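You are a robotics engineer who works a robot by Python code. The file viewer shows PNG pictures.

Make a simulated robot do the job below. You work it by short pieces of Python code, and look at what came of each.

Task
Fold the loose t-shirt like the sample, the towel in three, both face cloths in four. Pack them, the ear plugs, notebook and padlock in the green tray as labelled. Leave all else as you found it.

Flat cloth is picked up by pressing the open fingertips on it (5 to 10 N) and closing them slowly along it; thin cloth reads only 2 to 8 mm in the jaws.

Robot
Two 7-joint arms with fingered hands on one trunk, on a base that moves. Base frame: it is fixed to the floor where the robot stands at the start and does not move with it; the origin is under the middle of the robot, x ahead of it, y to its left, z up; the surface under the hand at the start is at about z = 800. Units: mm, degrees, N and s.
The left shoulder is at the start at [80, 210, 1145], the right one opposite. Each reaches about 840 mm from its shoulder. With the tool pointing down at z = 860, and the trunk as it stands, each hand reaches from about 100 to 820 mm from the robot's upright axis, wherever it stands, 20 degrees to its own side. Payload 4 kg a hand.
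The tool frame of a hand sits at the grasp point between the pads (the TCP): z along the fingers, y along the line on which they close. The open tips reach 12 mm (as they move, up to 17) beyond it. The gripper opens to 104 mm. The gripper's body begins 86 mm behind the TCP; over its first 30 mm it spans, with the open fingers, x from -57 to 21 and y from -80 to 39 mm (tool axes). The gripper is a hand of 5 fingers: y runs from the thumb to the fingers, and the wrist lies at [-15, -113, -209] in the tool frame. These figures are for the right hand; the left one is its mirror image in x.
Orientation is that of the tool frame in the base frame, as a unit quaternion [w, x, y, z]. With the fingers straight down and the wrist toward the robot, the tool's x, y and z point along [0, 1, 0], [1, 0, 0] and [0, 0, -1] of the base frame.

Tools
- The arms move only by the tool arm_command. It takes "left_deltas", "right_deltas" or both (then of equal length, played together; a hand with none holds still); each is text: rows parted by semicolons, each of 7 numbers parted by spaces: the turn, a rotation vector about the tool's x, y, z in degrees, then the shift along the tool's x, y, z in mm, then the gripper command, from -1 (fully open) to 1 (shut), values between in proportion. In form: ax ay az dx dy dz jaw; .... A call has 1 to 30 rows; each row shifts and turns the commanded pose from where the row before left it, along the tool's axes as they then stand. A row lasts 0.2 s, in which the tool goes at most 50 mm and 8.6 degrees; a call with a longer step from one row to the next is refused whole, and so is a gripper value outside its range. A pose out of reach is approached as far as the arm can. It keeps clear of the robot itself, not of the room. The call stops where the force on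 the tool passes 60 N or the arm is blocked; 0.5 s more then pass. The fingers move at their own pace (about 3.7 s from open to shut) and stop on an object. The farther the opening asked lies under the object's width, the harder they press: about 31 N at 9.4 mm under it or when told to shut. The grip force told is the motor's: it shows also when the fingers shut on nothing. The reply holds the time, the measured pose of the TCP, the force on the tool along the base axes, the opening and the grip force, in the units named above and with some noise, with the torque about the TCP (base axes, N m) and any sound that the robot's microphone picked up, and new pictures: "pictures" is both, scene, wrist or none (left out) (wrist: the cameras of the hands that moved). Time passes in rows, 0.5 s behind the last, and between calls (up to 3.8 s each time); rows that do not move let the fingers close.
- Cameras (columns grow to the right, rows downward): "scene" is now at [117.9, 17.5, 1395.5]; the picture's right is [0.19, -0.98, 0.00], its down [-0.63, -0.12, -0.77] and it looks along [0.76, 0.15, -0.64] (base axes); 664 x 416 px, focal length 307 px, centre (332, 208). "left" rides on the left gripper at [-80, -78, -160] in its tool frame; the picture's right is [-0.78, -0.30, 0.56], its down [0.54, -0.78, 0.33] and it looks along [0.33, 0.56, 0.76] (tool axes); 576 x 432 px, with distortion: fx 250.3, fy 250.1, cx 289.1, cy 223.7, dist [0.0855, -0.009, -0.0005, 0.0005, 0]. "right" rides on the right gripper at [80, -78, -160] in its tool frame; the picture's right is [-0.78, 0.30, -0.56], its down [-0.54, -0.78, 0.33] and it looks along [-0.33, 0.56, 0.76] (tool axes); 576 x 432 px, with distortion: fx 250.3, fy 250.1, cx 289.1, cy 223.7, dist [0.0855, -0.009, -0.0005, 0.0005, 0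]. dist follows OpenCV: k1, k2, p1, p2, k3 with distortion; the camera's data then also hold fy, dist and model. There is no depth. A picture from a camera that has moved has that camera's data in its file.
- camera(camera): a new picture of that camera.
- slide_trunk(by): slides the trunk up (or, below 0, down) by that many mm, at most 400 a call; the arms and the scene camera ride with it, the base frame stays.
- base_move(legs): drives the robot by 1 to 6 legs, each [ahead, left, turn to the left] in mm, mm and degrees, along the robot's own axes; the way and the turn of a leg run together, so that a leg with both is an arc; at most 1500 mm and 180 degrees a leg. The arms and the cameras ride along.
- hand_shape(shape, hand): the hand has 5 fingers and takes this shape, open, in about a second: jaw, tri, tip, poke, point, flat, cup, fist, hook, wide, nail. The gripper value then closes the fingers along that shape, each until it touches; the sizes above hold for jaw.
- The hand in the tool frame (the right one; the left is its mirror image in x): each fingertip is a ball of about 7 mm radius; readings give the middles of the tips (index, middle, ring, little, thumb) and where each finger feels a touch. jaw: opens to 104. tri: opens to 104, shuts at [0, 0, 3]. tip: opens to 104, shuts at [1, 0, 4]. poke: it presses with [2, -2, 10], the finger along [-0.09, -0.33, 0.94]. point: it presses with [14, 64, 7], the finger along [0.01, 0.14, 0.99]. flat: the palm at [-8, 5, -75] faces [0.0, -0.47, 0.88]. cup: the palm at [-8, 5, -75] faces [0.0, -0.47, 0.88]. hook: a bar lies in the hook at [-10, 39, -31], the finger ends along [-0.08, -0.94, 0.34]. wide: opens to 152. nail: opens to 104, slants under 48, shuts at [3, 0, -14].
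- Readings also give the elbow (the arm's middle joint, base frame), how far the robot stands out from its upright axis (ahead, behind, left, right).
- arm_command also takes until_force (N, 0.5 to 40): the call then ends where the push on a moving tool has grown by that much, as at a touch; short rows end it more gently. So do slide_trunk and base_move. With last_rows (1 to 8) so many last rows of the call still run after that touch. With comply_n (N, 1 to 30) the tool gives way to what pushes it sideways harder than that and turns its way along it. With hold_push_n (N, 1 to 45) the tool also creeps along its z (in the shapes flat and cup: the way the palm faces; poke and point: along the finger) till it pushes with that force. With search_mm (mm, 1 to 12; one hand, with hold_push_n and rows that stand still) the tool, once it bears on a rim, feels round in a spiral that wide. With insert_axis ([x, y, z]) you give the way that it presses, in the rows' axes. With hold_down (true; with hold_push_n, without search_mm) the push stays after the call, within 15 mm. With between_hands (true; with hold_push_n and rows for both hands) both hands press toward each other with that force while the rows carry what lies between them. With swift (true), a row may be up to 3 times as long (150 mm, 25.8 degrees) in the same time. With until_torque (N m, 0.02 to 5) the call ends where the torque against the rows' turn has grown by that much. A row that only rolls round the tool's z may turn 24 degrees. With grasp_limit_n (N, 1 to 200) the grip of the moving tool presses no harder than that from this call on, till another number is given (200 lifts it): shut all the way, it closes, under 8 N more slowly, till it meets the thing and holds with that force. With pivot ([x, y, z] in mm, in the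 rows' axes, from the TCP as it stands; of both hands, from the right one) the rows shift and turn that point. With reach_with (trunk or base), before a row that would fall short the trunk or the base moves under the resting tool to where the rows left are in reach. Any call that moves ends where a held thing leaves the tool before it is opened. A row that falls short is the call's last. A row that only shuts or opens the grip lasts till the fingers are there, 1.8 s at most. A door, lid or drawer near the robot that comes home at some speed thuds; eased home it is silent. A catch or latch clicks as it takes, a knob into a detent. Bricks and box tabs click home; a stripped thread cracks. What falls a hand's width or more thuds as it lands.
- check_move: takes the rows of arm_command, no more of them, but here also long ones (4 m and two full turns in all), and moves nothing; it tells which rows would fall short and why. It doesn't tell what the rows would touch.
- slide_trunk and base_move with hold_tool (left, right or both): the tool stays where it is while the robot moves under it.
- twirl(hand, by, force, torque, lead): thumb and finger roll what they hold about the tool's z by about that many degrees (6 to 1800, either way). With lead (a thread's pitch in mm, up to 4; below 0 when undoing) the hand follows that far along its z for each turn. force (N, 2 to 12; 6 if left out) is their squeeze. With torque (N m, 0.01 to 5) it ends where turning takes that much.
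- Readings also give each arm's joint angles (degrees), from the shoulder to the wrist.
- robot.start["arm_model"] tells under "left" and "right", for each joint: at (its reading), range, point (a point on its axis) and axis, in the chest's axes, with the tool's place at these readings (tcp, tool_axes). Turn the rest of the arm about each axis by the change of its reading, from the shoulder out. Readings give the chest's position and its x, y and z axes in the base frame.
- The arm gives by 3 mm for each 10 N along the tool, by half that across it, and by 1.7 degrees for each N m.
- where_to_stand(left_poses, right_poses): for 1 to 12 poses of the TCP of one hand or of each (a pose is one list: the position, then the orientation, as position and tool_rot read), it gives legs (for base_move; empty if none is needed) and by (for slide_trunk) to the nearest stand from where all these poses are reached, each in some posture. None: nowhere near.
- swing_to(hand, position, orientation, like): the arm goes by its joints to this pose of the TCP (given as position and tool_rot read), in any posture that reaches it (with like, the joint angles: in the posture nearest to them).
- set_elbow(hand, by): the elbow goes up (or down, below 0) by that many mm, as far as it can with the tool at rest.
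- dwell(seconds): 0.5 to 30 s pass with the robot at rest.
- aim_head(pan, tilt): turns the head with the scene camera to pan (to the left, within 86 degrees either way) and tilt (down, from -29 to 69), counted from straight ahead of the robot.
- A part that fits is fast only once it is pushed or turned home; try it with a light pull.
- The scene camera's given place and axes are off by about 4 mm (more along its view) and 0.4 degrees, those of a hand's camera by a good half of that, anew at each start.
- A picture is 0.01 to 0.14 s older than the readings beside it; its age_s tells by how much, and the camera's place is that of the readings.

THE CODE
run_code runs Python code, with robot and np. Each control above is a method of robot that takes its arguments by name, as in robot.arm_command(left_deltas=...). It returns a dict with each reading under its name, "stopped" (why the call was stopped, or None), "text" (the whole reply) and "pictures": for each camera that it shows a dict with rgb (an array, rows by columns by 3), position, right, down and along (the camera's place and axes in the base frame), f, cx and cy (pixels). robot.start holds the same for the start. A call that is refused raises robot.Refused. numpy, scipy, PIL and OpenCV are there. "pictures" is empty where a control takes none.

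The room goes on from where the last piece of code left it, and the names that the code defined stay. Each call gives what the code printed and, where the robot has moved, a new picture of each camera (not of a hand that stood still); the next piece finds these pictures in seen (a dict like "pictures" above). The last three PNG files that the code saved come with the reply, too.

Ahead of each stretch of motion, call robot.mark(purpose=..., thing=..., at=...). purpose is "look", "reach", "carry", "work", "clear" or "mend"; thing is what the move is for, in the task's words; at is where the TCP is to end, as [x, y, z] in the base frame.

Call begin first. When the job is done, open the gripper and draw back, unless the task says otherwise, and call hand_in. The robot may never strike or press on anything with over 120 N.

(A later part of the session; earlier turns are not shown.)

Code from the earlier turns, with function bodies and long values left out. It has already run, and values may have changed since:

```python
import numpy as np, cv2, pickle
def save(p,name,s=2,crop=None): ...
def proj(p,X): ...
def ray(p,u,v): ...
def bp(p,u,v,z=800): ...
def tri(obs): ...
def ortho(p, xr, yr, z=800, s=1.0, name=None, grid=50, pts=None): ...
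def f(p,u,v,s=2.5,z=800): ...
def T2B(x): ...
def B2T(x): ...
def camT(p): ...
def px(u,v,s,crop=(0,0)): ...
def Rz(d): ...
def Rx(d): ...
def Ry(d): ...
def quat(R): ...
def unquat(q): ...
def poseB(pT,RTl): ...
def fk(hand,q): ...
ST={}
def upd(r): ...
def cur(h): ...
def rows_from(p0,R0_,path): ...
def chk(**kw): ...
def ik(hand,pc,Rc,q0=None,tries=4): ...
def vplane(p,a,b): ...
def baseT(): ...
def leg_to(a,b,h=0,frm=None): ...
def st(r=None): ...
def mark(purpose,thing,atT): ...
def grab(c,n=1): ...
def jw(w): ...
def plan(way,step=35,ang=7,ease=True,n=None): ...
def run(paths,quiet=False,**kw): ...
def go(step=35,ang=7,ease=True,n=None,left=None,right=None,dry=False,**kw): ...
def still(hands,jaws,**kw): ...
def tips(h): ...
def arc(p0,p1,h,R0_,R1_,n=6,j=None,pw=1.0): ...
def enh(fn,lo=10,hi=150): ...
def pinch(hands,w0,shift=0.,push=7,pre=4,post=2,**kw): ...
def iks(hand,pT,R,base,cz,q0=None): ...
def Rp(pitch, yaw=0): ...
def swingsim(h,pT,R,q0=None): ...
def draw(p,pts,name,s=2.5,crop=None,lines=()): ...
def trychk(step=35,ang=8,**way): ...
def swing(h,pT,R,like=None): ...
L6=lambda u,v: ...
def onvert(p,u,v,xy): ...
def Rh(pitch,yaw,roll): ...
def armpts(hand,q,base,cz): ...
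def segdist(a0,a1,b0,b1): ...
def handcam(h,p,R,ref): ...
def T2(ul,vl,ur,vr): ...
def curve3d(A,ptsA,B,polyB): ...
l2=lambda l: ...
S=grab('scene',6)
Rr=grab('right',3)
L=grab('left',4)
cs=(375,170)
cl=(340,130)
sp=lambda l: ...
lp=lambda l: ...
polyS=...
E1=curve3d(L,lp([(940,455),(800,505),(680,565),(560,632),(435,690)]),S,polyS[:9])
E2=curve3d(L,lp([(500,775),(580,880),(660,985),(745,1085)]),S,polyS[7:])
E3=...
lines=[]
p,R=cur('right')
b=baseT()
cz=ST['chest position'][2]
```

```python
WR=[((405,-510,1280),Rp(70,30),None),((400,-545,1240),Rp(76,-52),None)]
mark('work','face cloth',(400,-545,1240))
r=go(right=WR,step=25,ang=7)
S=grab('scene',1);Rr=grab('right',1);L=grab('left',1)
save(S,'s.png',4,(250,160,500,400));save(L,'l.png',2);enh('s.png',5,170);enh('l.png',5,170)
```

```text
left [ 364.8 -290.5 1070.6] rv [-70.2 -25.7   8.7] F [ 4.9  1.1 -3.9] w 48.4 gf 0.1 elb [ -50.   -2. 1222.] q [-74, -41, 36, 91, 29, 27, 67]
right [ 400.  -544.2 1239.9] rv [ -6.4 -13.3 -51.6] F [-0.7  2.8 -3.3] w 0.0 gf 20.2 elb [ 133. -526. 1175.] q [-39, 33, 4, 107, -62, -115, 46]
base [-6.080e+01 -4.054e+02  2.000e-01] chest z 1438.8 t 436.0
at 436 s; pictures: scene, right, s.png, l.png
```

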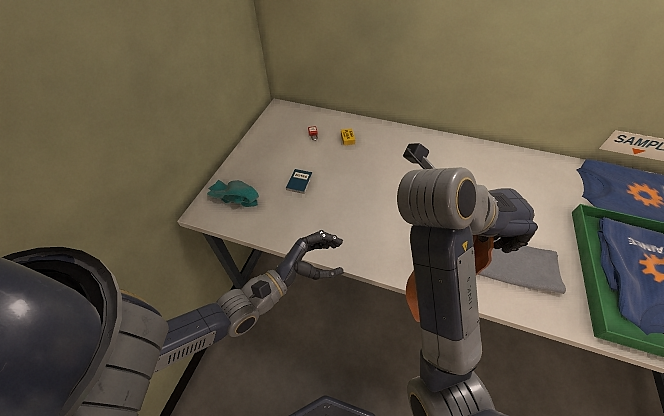

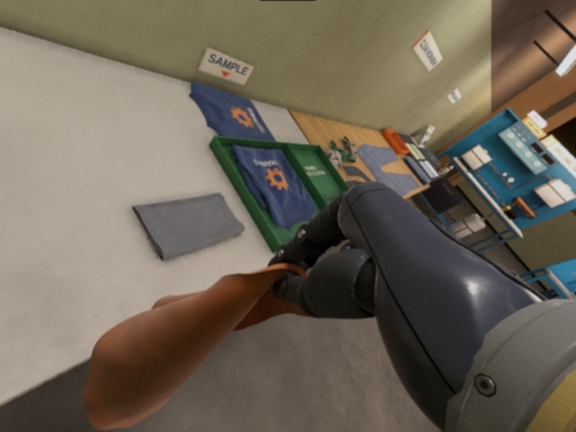

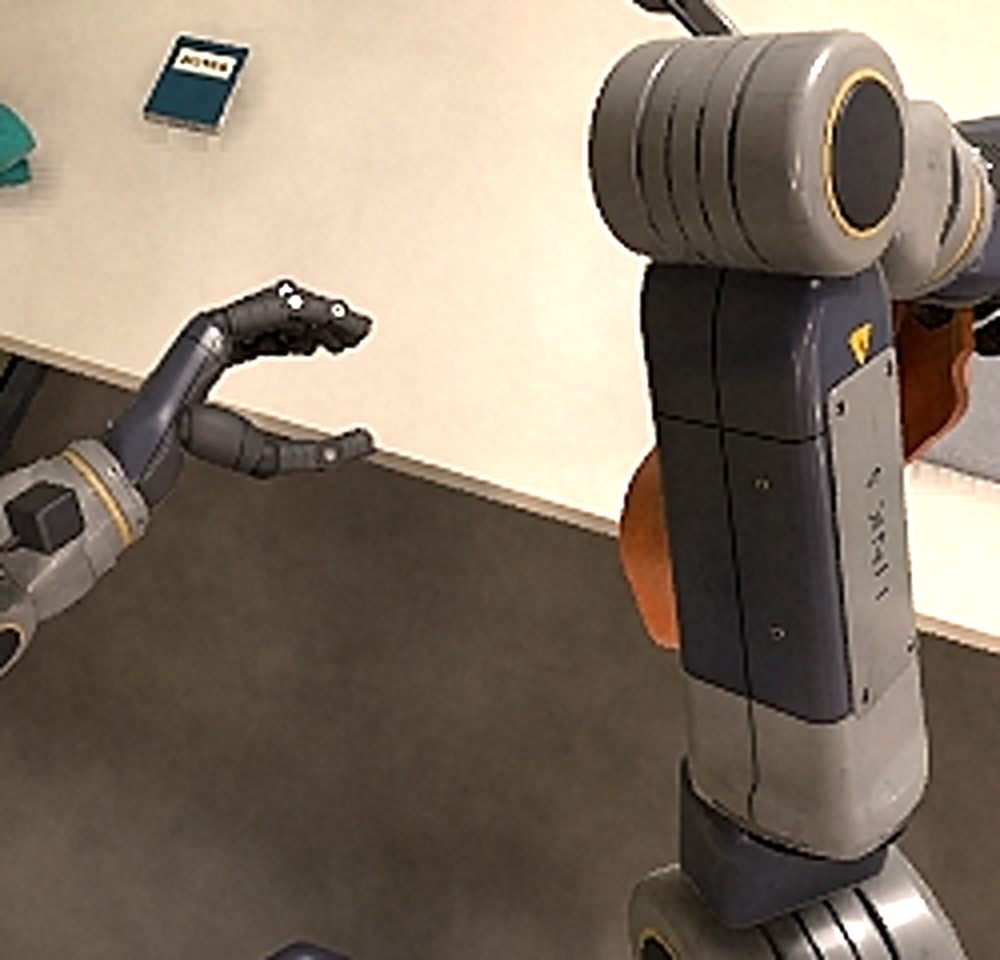

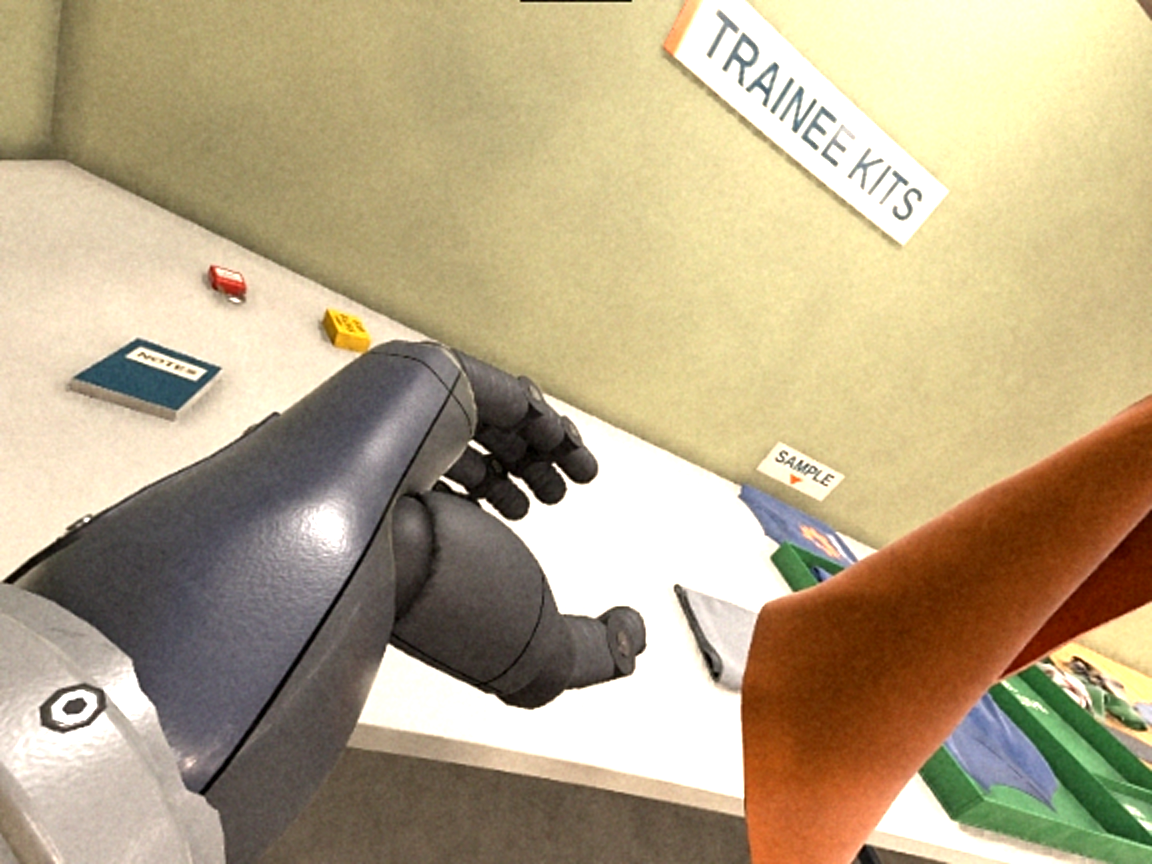

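```python
S=grab('scene',3);Rr=grab('right',2);L=grab('left',2)
save(L,'l.png',4,(340,160,576,432));enh('l.png',5,170);save(Rr,'r.png',4,(50,220,340,432));enh('r.png',5,150)
print(L['position'],Rr['position'])
```

```text
[ 218.65535302 -206.24036122 1168.2       ] [ 392.2041945  -403.70959837 1375.5       ]
at 439 s; pictures: l.png, r.png
```

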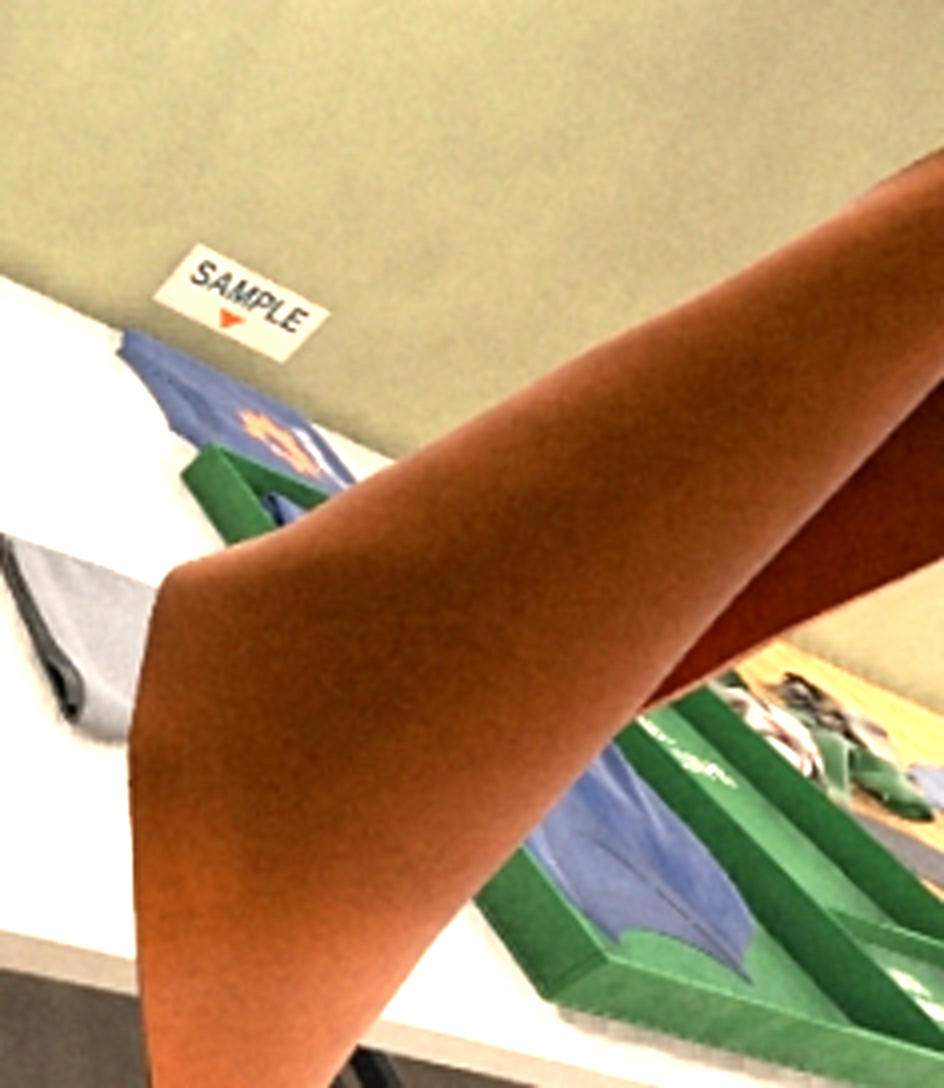

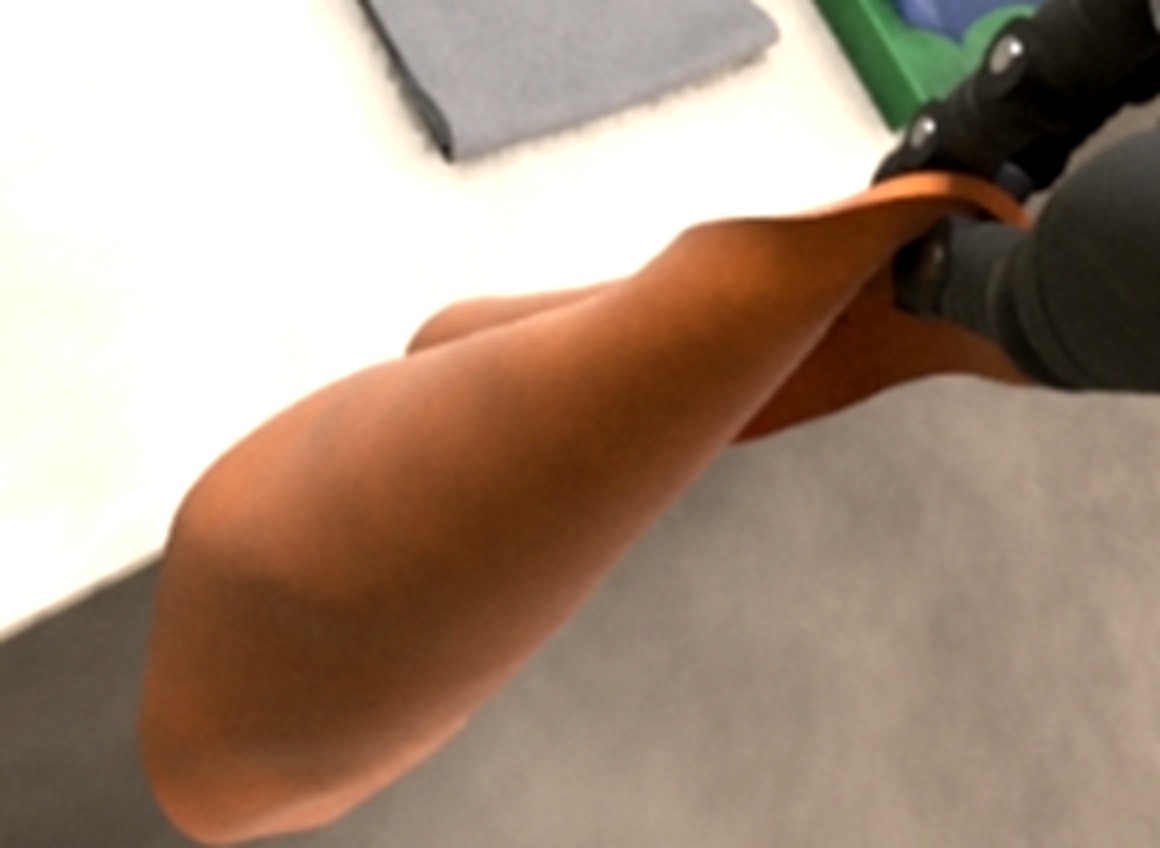

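```python
cl=(340,160);cr=(50,220)
lp=lambda l:[px(u,v,4,cl) for u,v in l];rp=lambda l:[px(u,v,4,cr) for u,v in l]
p,R=cur('right');print(p)
E=curve3d(L,lp([(940,558),(860,598),(780,637),(710,675),(648,710)]),Rr,rp([(1030,385),(990,378),(940,375),(880,390),(800,420),(740,440),(640,475),(540,500)]))
S=grab('scene',3);save(S,'s.png',7,(390,180,530,350));enh('s.png',5,150)
for uv in [(480,890),(360,1050),(130,750),(170,575)]:
    d=ray(L,*px(*uv,4,cl));print(uv,[(L['position']+d*(bb-L['position'][1])/d[1]).round() for bb in(-470,-500)])
```

```text
[ 399.96267297 -544.21748431 1239.9       ]
(array([ 373.2, -568.6, 1151.1]), array([0.1, 0.1]))
(array([ 374.9, -567.1, 1133.1]), array([0.1, 0.1]))
(array([ 377.1, -566.8, 1113.8]), array([0.1, 0.1]))
(array([ 379. , -567.2, 1094.6]), array([0.2, 0.2]))
(array([ 380.7, -567.6, 1076.1]), array([0.2, 0.2]))
(480, 890) [array([ 329., -470., 1048.]), array([ 342., -500., 1034.])]
(360, 1050) [array([ 319., -470., 1001.]), array([ 331., -500.,  982.])]
(130, 750) [array([ 405., -470.,  978.]), array([ 426., -500.,  956.])]
(170, 575) [array([ 438., -470., 1022.]), array([ 463., -500., 1006.])]
at 439 s; pictures: s.png
```

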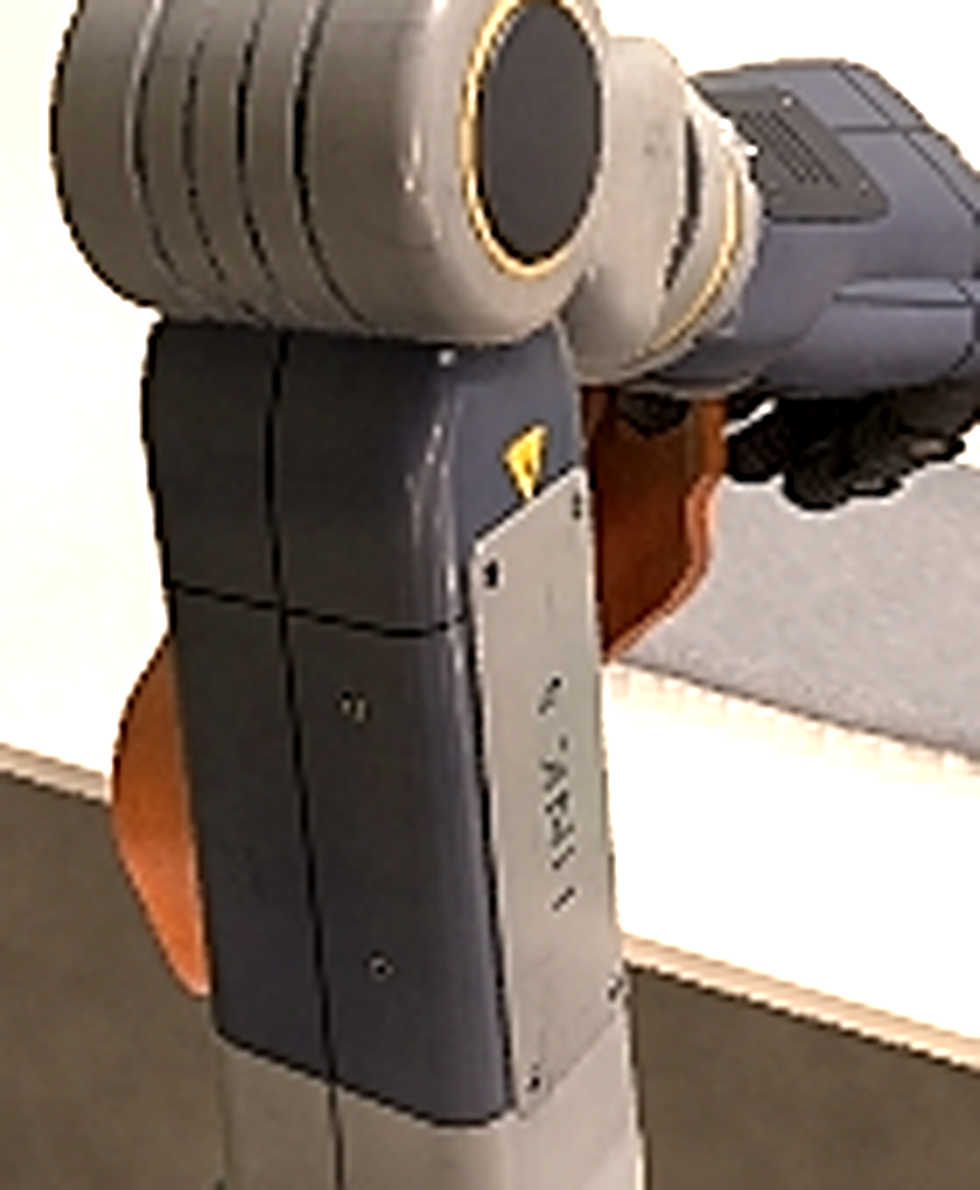

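```python
b=baseT();cz=ST['chest position'][2]
for pt,pit,yaw in [((400,-545,1220),80,-70),((420,-520,1220),80,-68),((430,-500,1200),82,-68)]:
    print(iks('right',pt,Rp(pit,yaw),b,cz,ST['right_joint angles']))
for pt in [(378,-560,1045),(400,-520,1030)]:
    for pit,yaw,roll in [(10,-35,-85),(10,-50,-85),(10,-62,-85),(20,-50,-70)]:
        print(pt,pit,yaw,iks('left',pt,Rh(pit,yaw,roll),b,cz,[60,-30,-60,80,90,-35,-50]))
```

```text
r q[-71, 54, 58, 94, -94, -94, 55] e0 elb[77, -386, 1254]
r q[-68, 54, 53, 88, -92, -96, 58] e0 elb[91, -389, 1255]
r q[-67, 55, 54, 83, -90, -96, 62] e0 elb[94, -388, 1258]
(378, -560, 1045) 10 -35 l q[83, -58, -46, 51, 136, -54, -124] e0 elb[-29, -454, 1292]
(378, -560, 1045) 10 -50 l q[74, -50, -55, 63, 127, -39, -105] e0 elb[-63, -421, 1256]
(378, -560, 1045) 10 -62 l q[69, -40, -62, 68, 116, -31, -83] e0 elb[-71, -376, 1214]
(378, -560, 1045) 20 -50 l q[72, -49, -56, 67, 124, -36, -117] e0 elb[-70, -415, 1252]
(400, -520, 1030) 10 -35 l q[84, -54, -48, 54, 134, -50, -118] e0 elb[-22, -444, 1274]
(400, -520, 1030) 10 -50 l q[76, -45, -56, 63, 124, -37, -97] e0 elb[-51, -405, 1234]
(400, -520, 1030) 10 -62 l q[72, -34, -63, 67, 113, -32, -75] e0 elb[-55, -356, 1194]
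(400, -520, 1030) 20 -50 l q[74, -44, -57, 67, 120, -35, -109] e0 elb[-58, -398, 1229]
at 439 s; pictures: none, as the robot has not moved
```

```python
for pt,pit,yaw in [((490,-500,1230),80,-68),((510,-480,1230),80,-66),((500,-520,1250),80,-70)]:
    print(iks('right',pt,Rp(pit,yaw),b,cz,ST['right_joint angles']))
for pt in [(470,-520,1045),(490,-500,1045),(480,-540,1065)]:
    for pit,yaw,roll in [(12,-45,-85),(12,-55,-85),(12,-65,-85)]:
        print(pt,pit,yaw,iks('left',pt,Rh(pit,yaw,roll),b,cz,[60,-30,-60,80,90,-35,-50]))
swingsim('left',(405,-410,1075),Rh(12,-55,-82),[50,-25,-50,80,100,-35,-60]);
```

```text
r q[-53, 60, 42, 68, -86, -99, 64] e0 elb[157, -405, 1276]
r q[-53, 64, 43, 61, -87, -97, 67] e0 elb[166, -398, 1294]
r q[-52, 65, 46, 67, -91, -97, 62] e0 elb[168, -397, 1299]
(470, -520, 1045) 12 -45 l q[91, -47, -66, 57, 127, -32, -106] e0 elb[2, -422, 1242]
(470, -520, 1045) 12 -55 l q[89, -38, -76, 61, 116, -26, -84] e0 elb[-6, -384, 1205]
(470, -520, 1045) 12 -65 l q[93, -30, -86, 62, 99, -27, -59] e0 elb[4, -348, 1180]
(490, -500, 1045) 12 -45 l q[94, -45, -69, 58, 125, -29, -101] e0 elb[13, -413, 1231]
(490, -500, 1045) 12 -55 l q[94, -35, -80, 61, 112, -25, -78] e0 elb[9, -373, 1196]
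(490, -500, 1045) 12 -65 l q[100, -30, -88, 61, 92, -30, -54] e0 elb[23, -348, 1180]
(480, -540, 1065) 12 -45 l q[92, -50, -68, 57, 128, -30, -109] e0 elb[7, -432, 1254]
(480, -540, 1065) 12 -55 l q[91, -41, -79, 61, 115, -23, -85] e0 elb[0, -395, 1215]
(480, -540, 1065) 12 -65 l q[95, -33, -88, 63, 94, -24, -57] e0 elb[10, -362, 1188]
[ 54. -30. -47.  87. 106. -26. -57.] 0.0
[ 359. -288. 1072.] wrist [ 172. -141. 1085.] elbow [-5.400e+01  1.000e+00  1.223e+03]
[ 333. -257. 1008.] wrist [ 129. -146. 1066.] elbow [-101.  -28. 1219.]
[ 296. -253.  956.] wrist [  96. -167. 1053.] elbow [-137.  -67. 1215.]
[ 265. -278.  923.] wrist [  77. -198. 1047.] elbow [-160. -113. 1210.]
[ 252. -321.  914.] wrist [  75. -232. 1046.] elbow [-170. -162. 1206.]
[ 264. -369.  928.] wrist [  88. -264. 1051.] elbow [-167. -210. 1201.]
[ 299. -406.  963.] wrist [ 115. -289. 1060.] elbow [-151. -254. 1196.]
[ 350. -421. 1014.] wrist [ 152. -302. 1073.] elbow [-124. -290. 1191.]
[ 405. -410. 1075.] wrist [ 194. -300. 1089.] elbow [ -90. -317. 1186.]
at 439 s; pictures: none, as the robot has not moved
```

```python
WR=[((445,-525,1238),Rp(78,-60),None),((490,-500,1235),Rp(80,-68),None)]
WL=[((345,-390,1068),Rh(13,-57,-80),jw(46)),((375,-478,1062),Rh(12,-52,-85),jw(42))]
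trychk(25,7,left=WL+[((478,-525,1050),Rh(12,-52,-85),jw(42)),((470,-400,1030),Rh(40,-30,-42),None),((430,-330,1050),Rp(70,-10),None)],right=WR+[WR[-1],((470,-510,1170),Rp(85,-75),None),((430,-520,1050),Rp(90,-84),None)])
mark('reach','face cloth',(375,-478,1062))
r=go(left=WL,right=WR,step=20,ang=6)
Rr=grab('right',1);L=grab('left',1)
save(L,'l.png',3,(200,100,576,432));enh('l.png',5,170)
```

```text
26 ['every row is in reach']
left [ 374.9 -478.1 1062.8] rv [-73.9 -28.8  27.5] F [ 5.8  2.1 -2.7] w 42.4 gf 0.2 elb [ -48. -170. 1147.] q [-14, -11, -31, 83, 69, 32, 10]
right [ 489.1 -501.3 1235.4] rv [ -6.1  -8.9 -67.9] F [ 0.6  3.1 -2.2] w 0.0 gf 19.9 elb [ 173. -432. 1258.] q [-48, 56, 29, 70, -77, -106, 64]
base [-6.070e+01 -4.055e+02  2.000e-01] chest z 1438.5 t 441.6
at 442 s; pictures: scene, right, left, l.png
```

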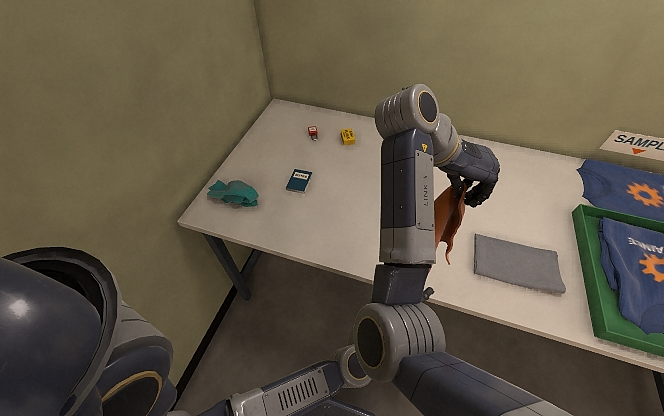

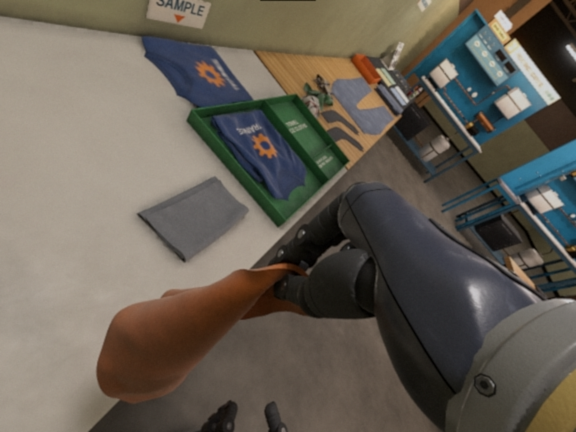

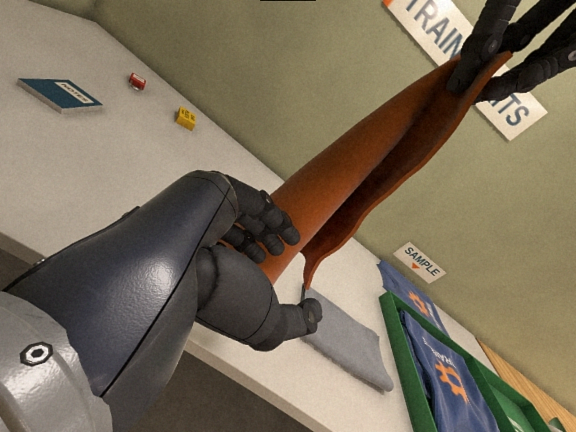

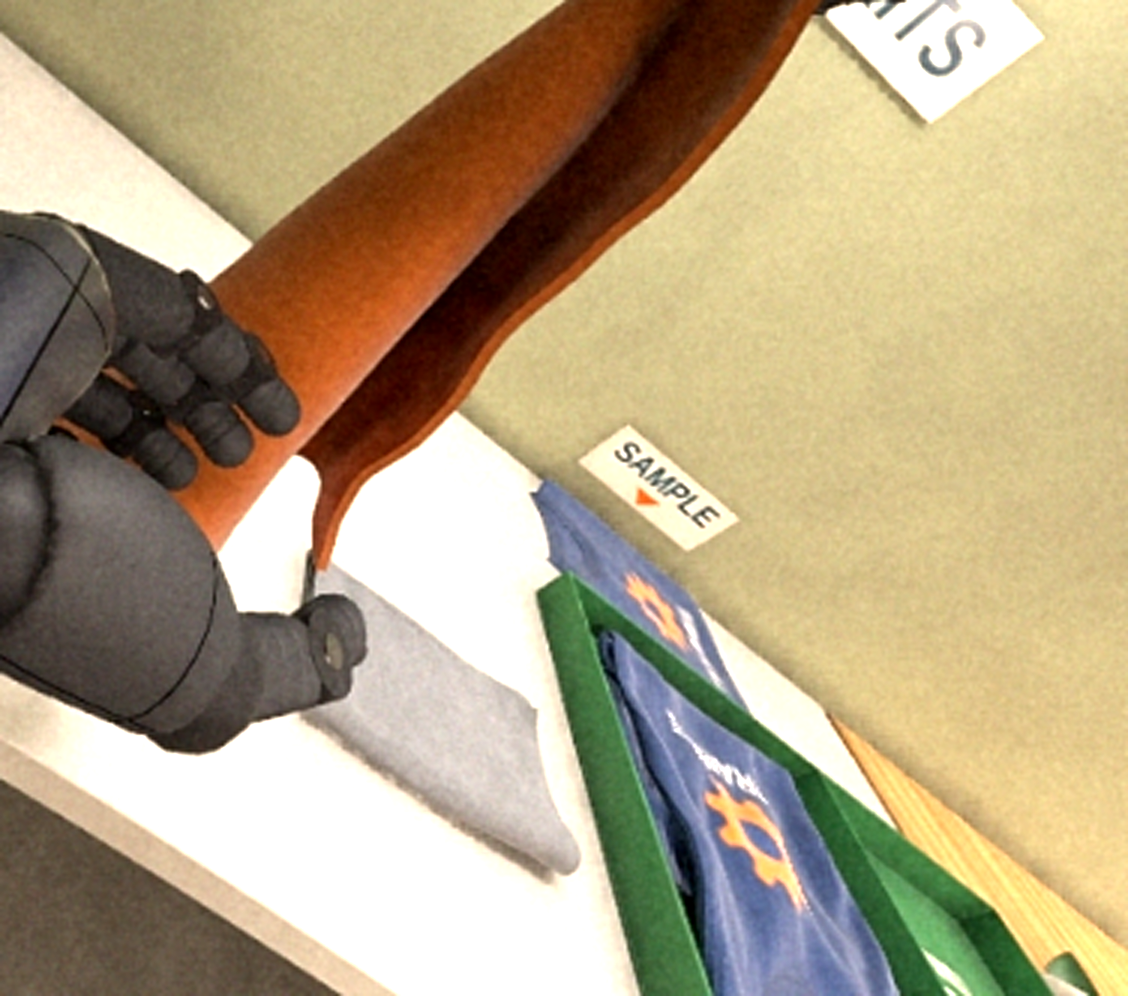

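```python
S=grab('scene',4);L=grab('left',2)
cs=(410,170);cl=(250,130)
save(S,'s.png',10,(410,170,500,280));enh('s.png',5,170);save(L,'l.png',6,(250,130,440,320));enh('l.png',5,170)
```

```text
at 445 s; pictures: s.png, l.png
```

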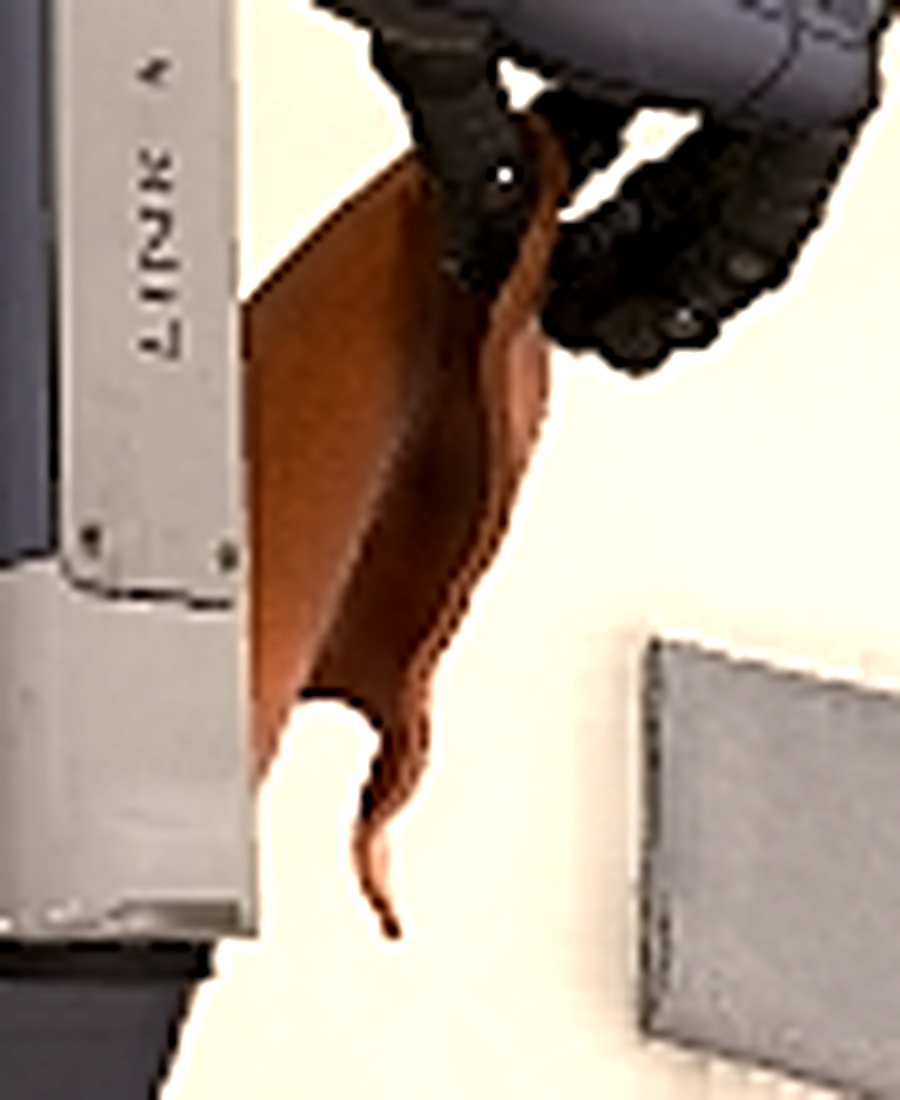

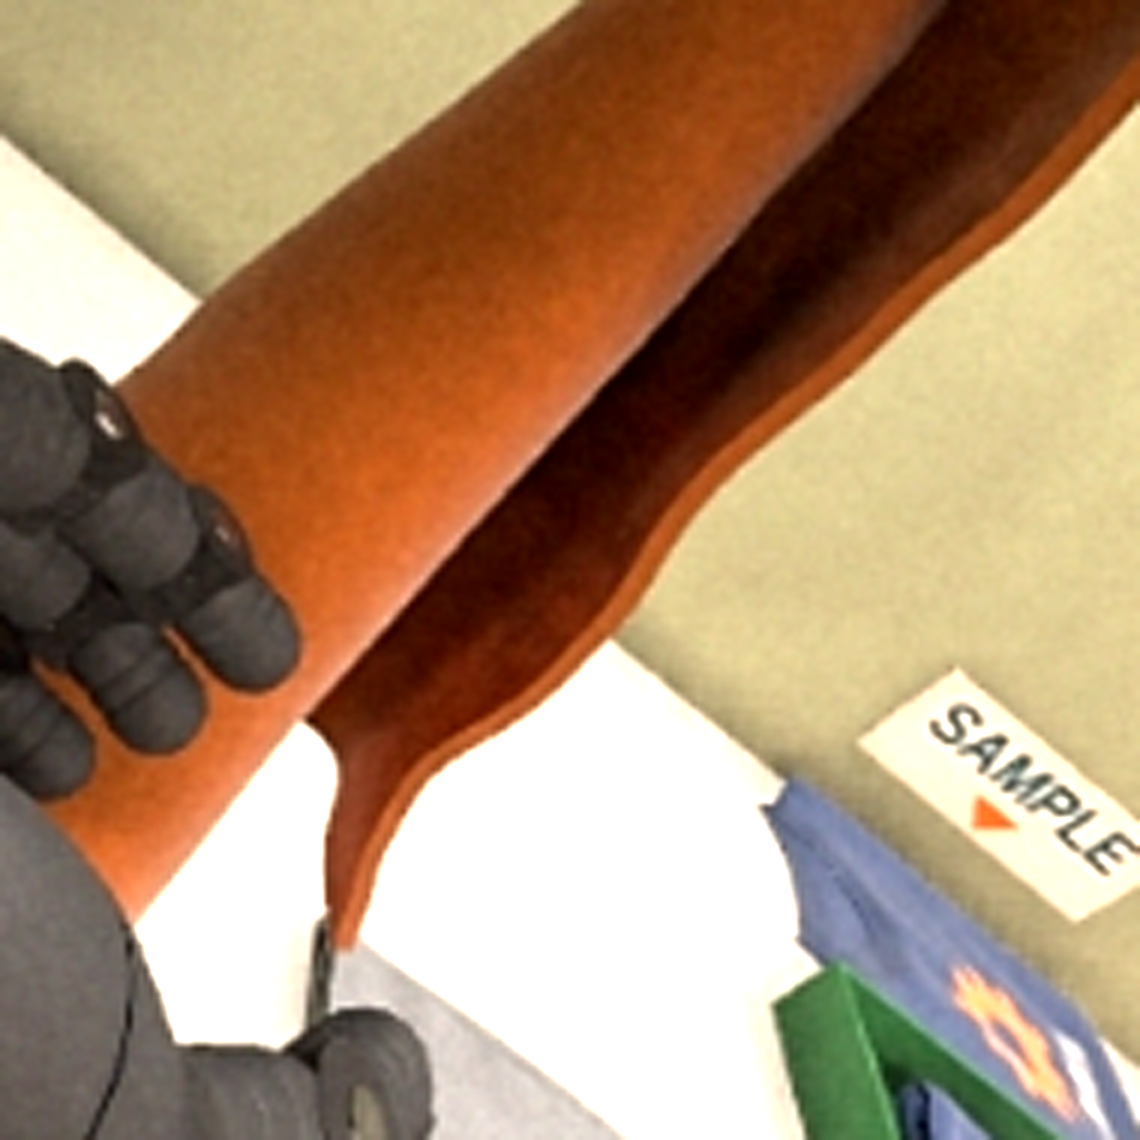

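```python
def T3(ul,vl,us,vs): return tri([(L,*px(ul,vl,6,cl)),(S,*px(us,vs,10,cs))])
for a in [(345,948,393,938),(422,775,362,838),(605,620,424,775),(705,478,422,682),(338,775,380,738),(305,718,300,695)]: print(T3(*a))
print(L['position'],S['position'])
```

```text
(array([ 477.3, -548.8,  983.8]), array([0.5, 0.5]))
(array([ 471.4, -527.9, 1032.6]), array([0.5, 0.5]))
(array([ 457.3, -525.2, 1085.9]), array([2., 2.]))
(array([ 459.1, -516.9, 1115.6]), array([0.5, 0.5]))
(array([ 535.8, -540.9,  983.2]), array([0.7, 0.7]))
(array([ 535.7, -520.8,  991.3]), array([3.7, 3.7]))
[ 221.0574273  -418.30905302 1167.1       ] [  46.0798796  -383.53093056 1671.7       ]
at 445 s; pictures: none, as the robot has not moved
```

```python
WR=[((485,-490,1250),Rp(82,-84),None)]
WL=[((405,-490,1030),Rh(8,-40,-85),jw(46))]
trychk(20,6,left=WL+[((484,-528,1020),Rh(8,-40,-85),jw(46))],right=WR+WR)
mark('reach','face cloth',(405,-490,1030))
r=go(left=WL,right=WR,step=14,ang=4)
S=grab('scene',1);L=grab('left',1);Rr=grab('right',1)
```

```text
9 ['every row is in reach']
left [ 404.4 -490.  1030.4] rv [-74.1 -39.1  37.1] F [ 4.6  1.  -1. ] w 44.5 gf 0.0 elb [  40. -190. 1139.] q [-21, 6, -44, 62, 84, 61, 17]
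right [ 484.8 -490.1 1250.1] rv [ -5.9  -6.4 -84.1] F [ 1.5  1.1 -1.7] w 0.0 gf 19.8 elb [ 186. -400. 1313.] q [-50, 68, 41, 57, -90, -111, 78]
base [-6.080e+01 -4.054e+02  2.000e-01] chest z 1438.8 t 447.1
at 447 s; pictures: scene, right, left
```

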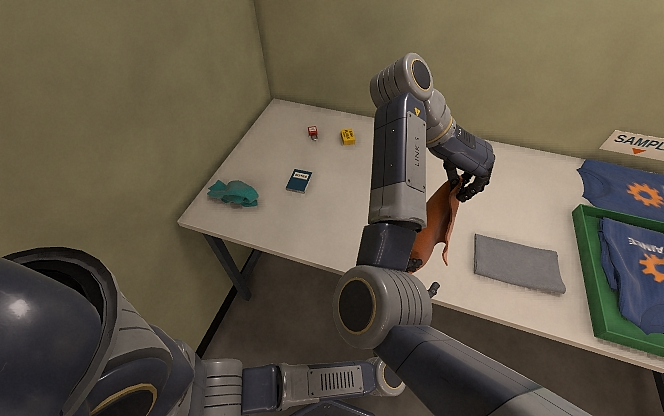

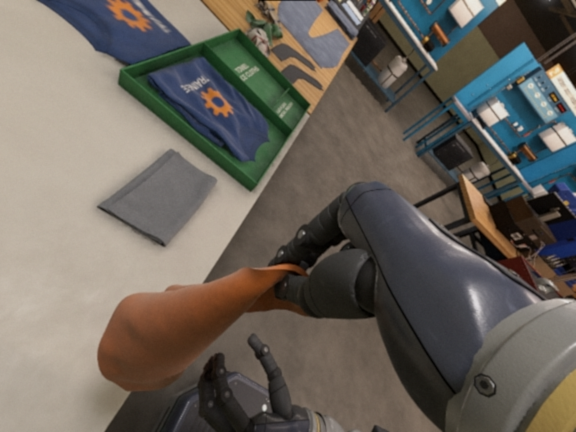

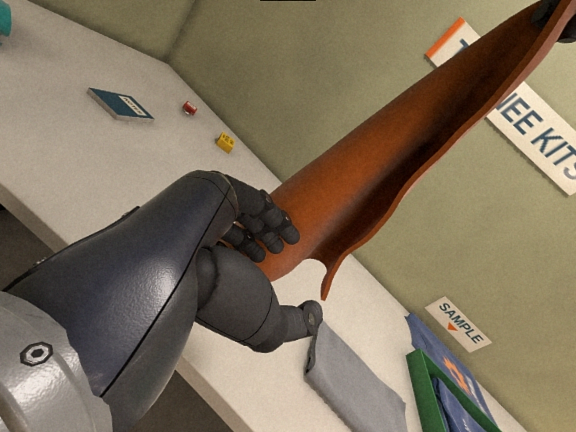

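```python
S=grab('scene',4);L=grab('left',2)
cs=(400,160);cl=(240,150)
save(S,'s.png',9,(400,160,500,280));enh('s.png',5,170);save(L,'l.png',6,(240,150,430,340));enh('l.png',5,170)
```

```text
at 448 s; pictures: s.png, l.png
```

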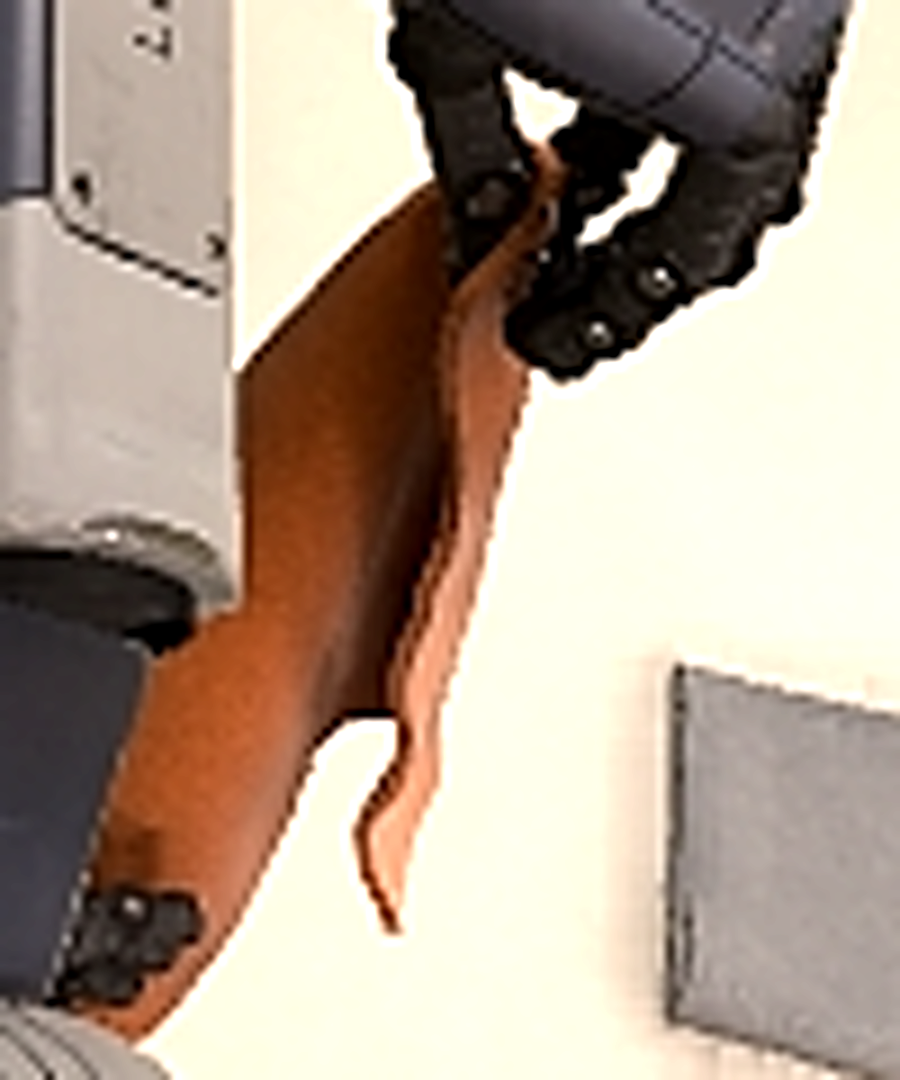

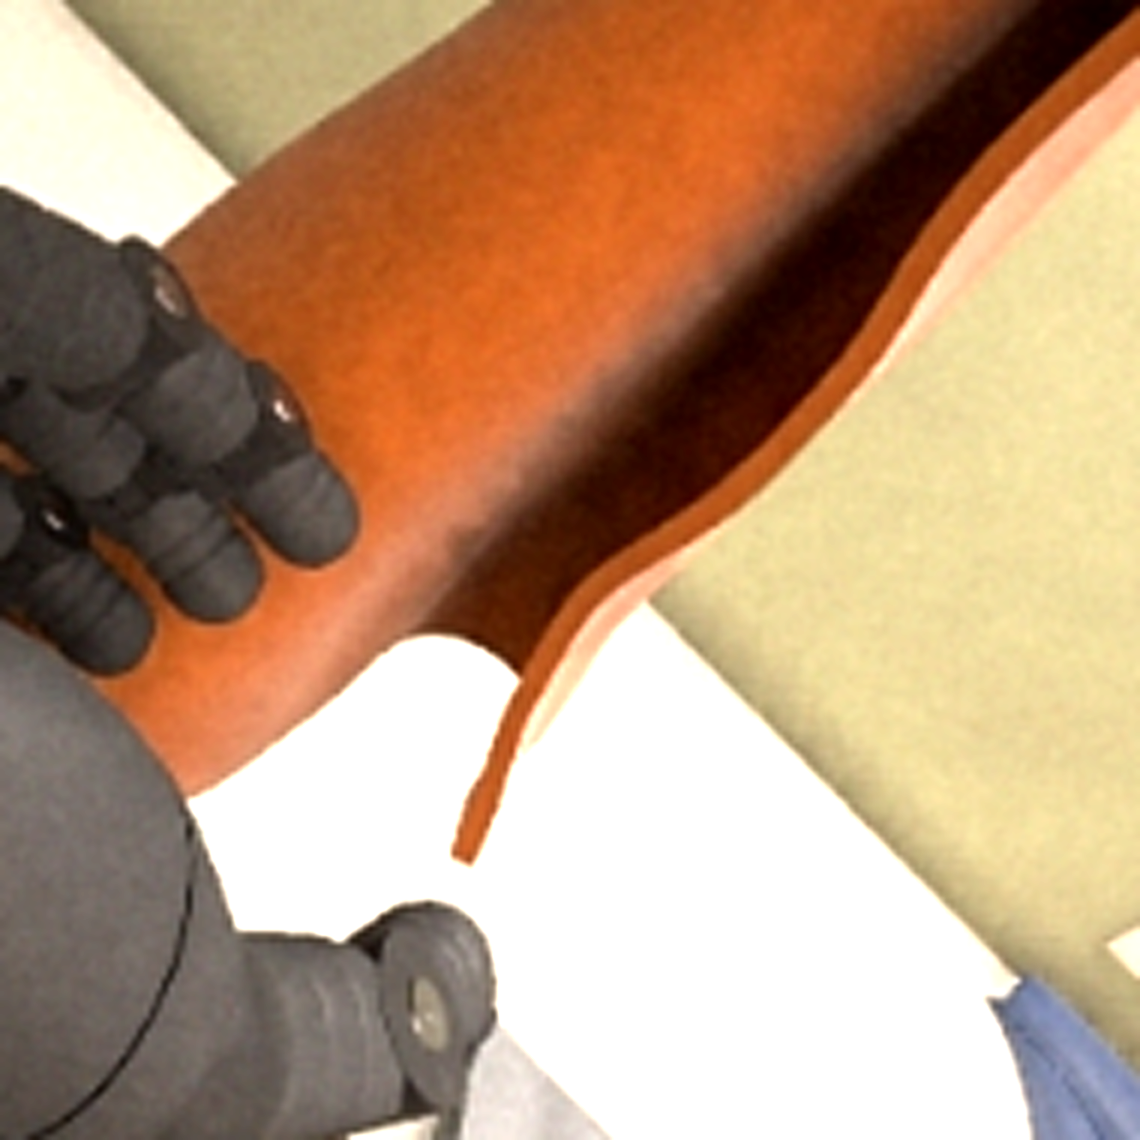

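```python
def T3(ul,vl,us,vs): return tri([(L,*px(ul,vl,6,cl)),(S,*px(us,vs,9,cs))])
for a in [(462,860,393,930),(590,595,360,832),(430,634,360,716),(200,795,150,1035)]: print(T3(*a))
Q=T3(462,860,393,930)[0];K=T3(590,595,360,832)[0]
e=(K-Q)/np.linalg.norm(K-Q);f=np.array([np.cos(np.radians(-14)),np.sin(np.radians(-14)),0]);f-=e*(f@e);f/=np.linalg.norm(f)
G=Q+22*e+22*f;print(G,L['position'])
```

```text
(array([ 466.8, -533.3,  996.2]), array([1., 1.]))
(array([ 459.9, -510.6, 1049.2]), array([0.7, 0.7]))
(array([ 538.6, -515.5,  989.6]), array([2.3, 2.3]))
(array([ 410. , -480.1, 1005.7]), array([7.2, 7.2]))
[ 485.45742659 -528.29722306 1020.5900114 ] [ 236.62576653 -461.44565944 1125.5       ]
at 448 s; pictures: none, as the robot has not moved
```

```python
mark('reach','face cloth',(484,-530,1020))
r=go(left=[((446,-518,1023),Rh(6,-38,-92),jw(40)),((483,-531,1020),Rh(6,-37,-95),jw(34))],step=16,ang=5)
S=grab('scene',2);L=grab('left',2)
cs=(400,190);cl=(220,170)
save(S,'s.png',9,(400,190,500,300));enh('s.png',5,170);save(L,'l.png',6,(220,170,400,350));enh('l.png',5,170)
```

```text
left [ 483.1 -531.7 1019.5] rv [-79.9 -35.1  46.4] F [ 4.2  1.7 -1.8] w 35.3 gf 0.1 elb [ 128. -249. 1163.] q [-32, 26, -44, 41, 104, 63, 29]
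right [ 484.7 -490.2 1249.9] rv [ -5.9  -6.4 -84. ] F [ 0.5  1.2 -1.1] w 0.0 gf 19.6 elb [ 186. -400. 1312.] q [-50, 68, 41, 58, -90, -111, 78]
base [-6.080e+01 -4.054e+02  2.000e-01] chest z 1438.6 t 450.1
at 450 s; pictures: scene, left, s.png, l.png
```

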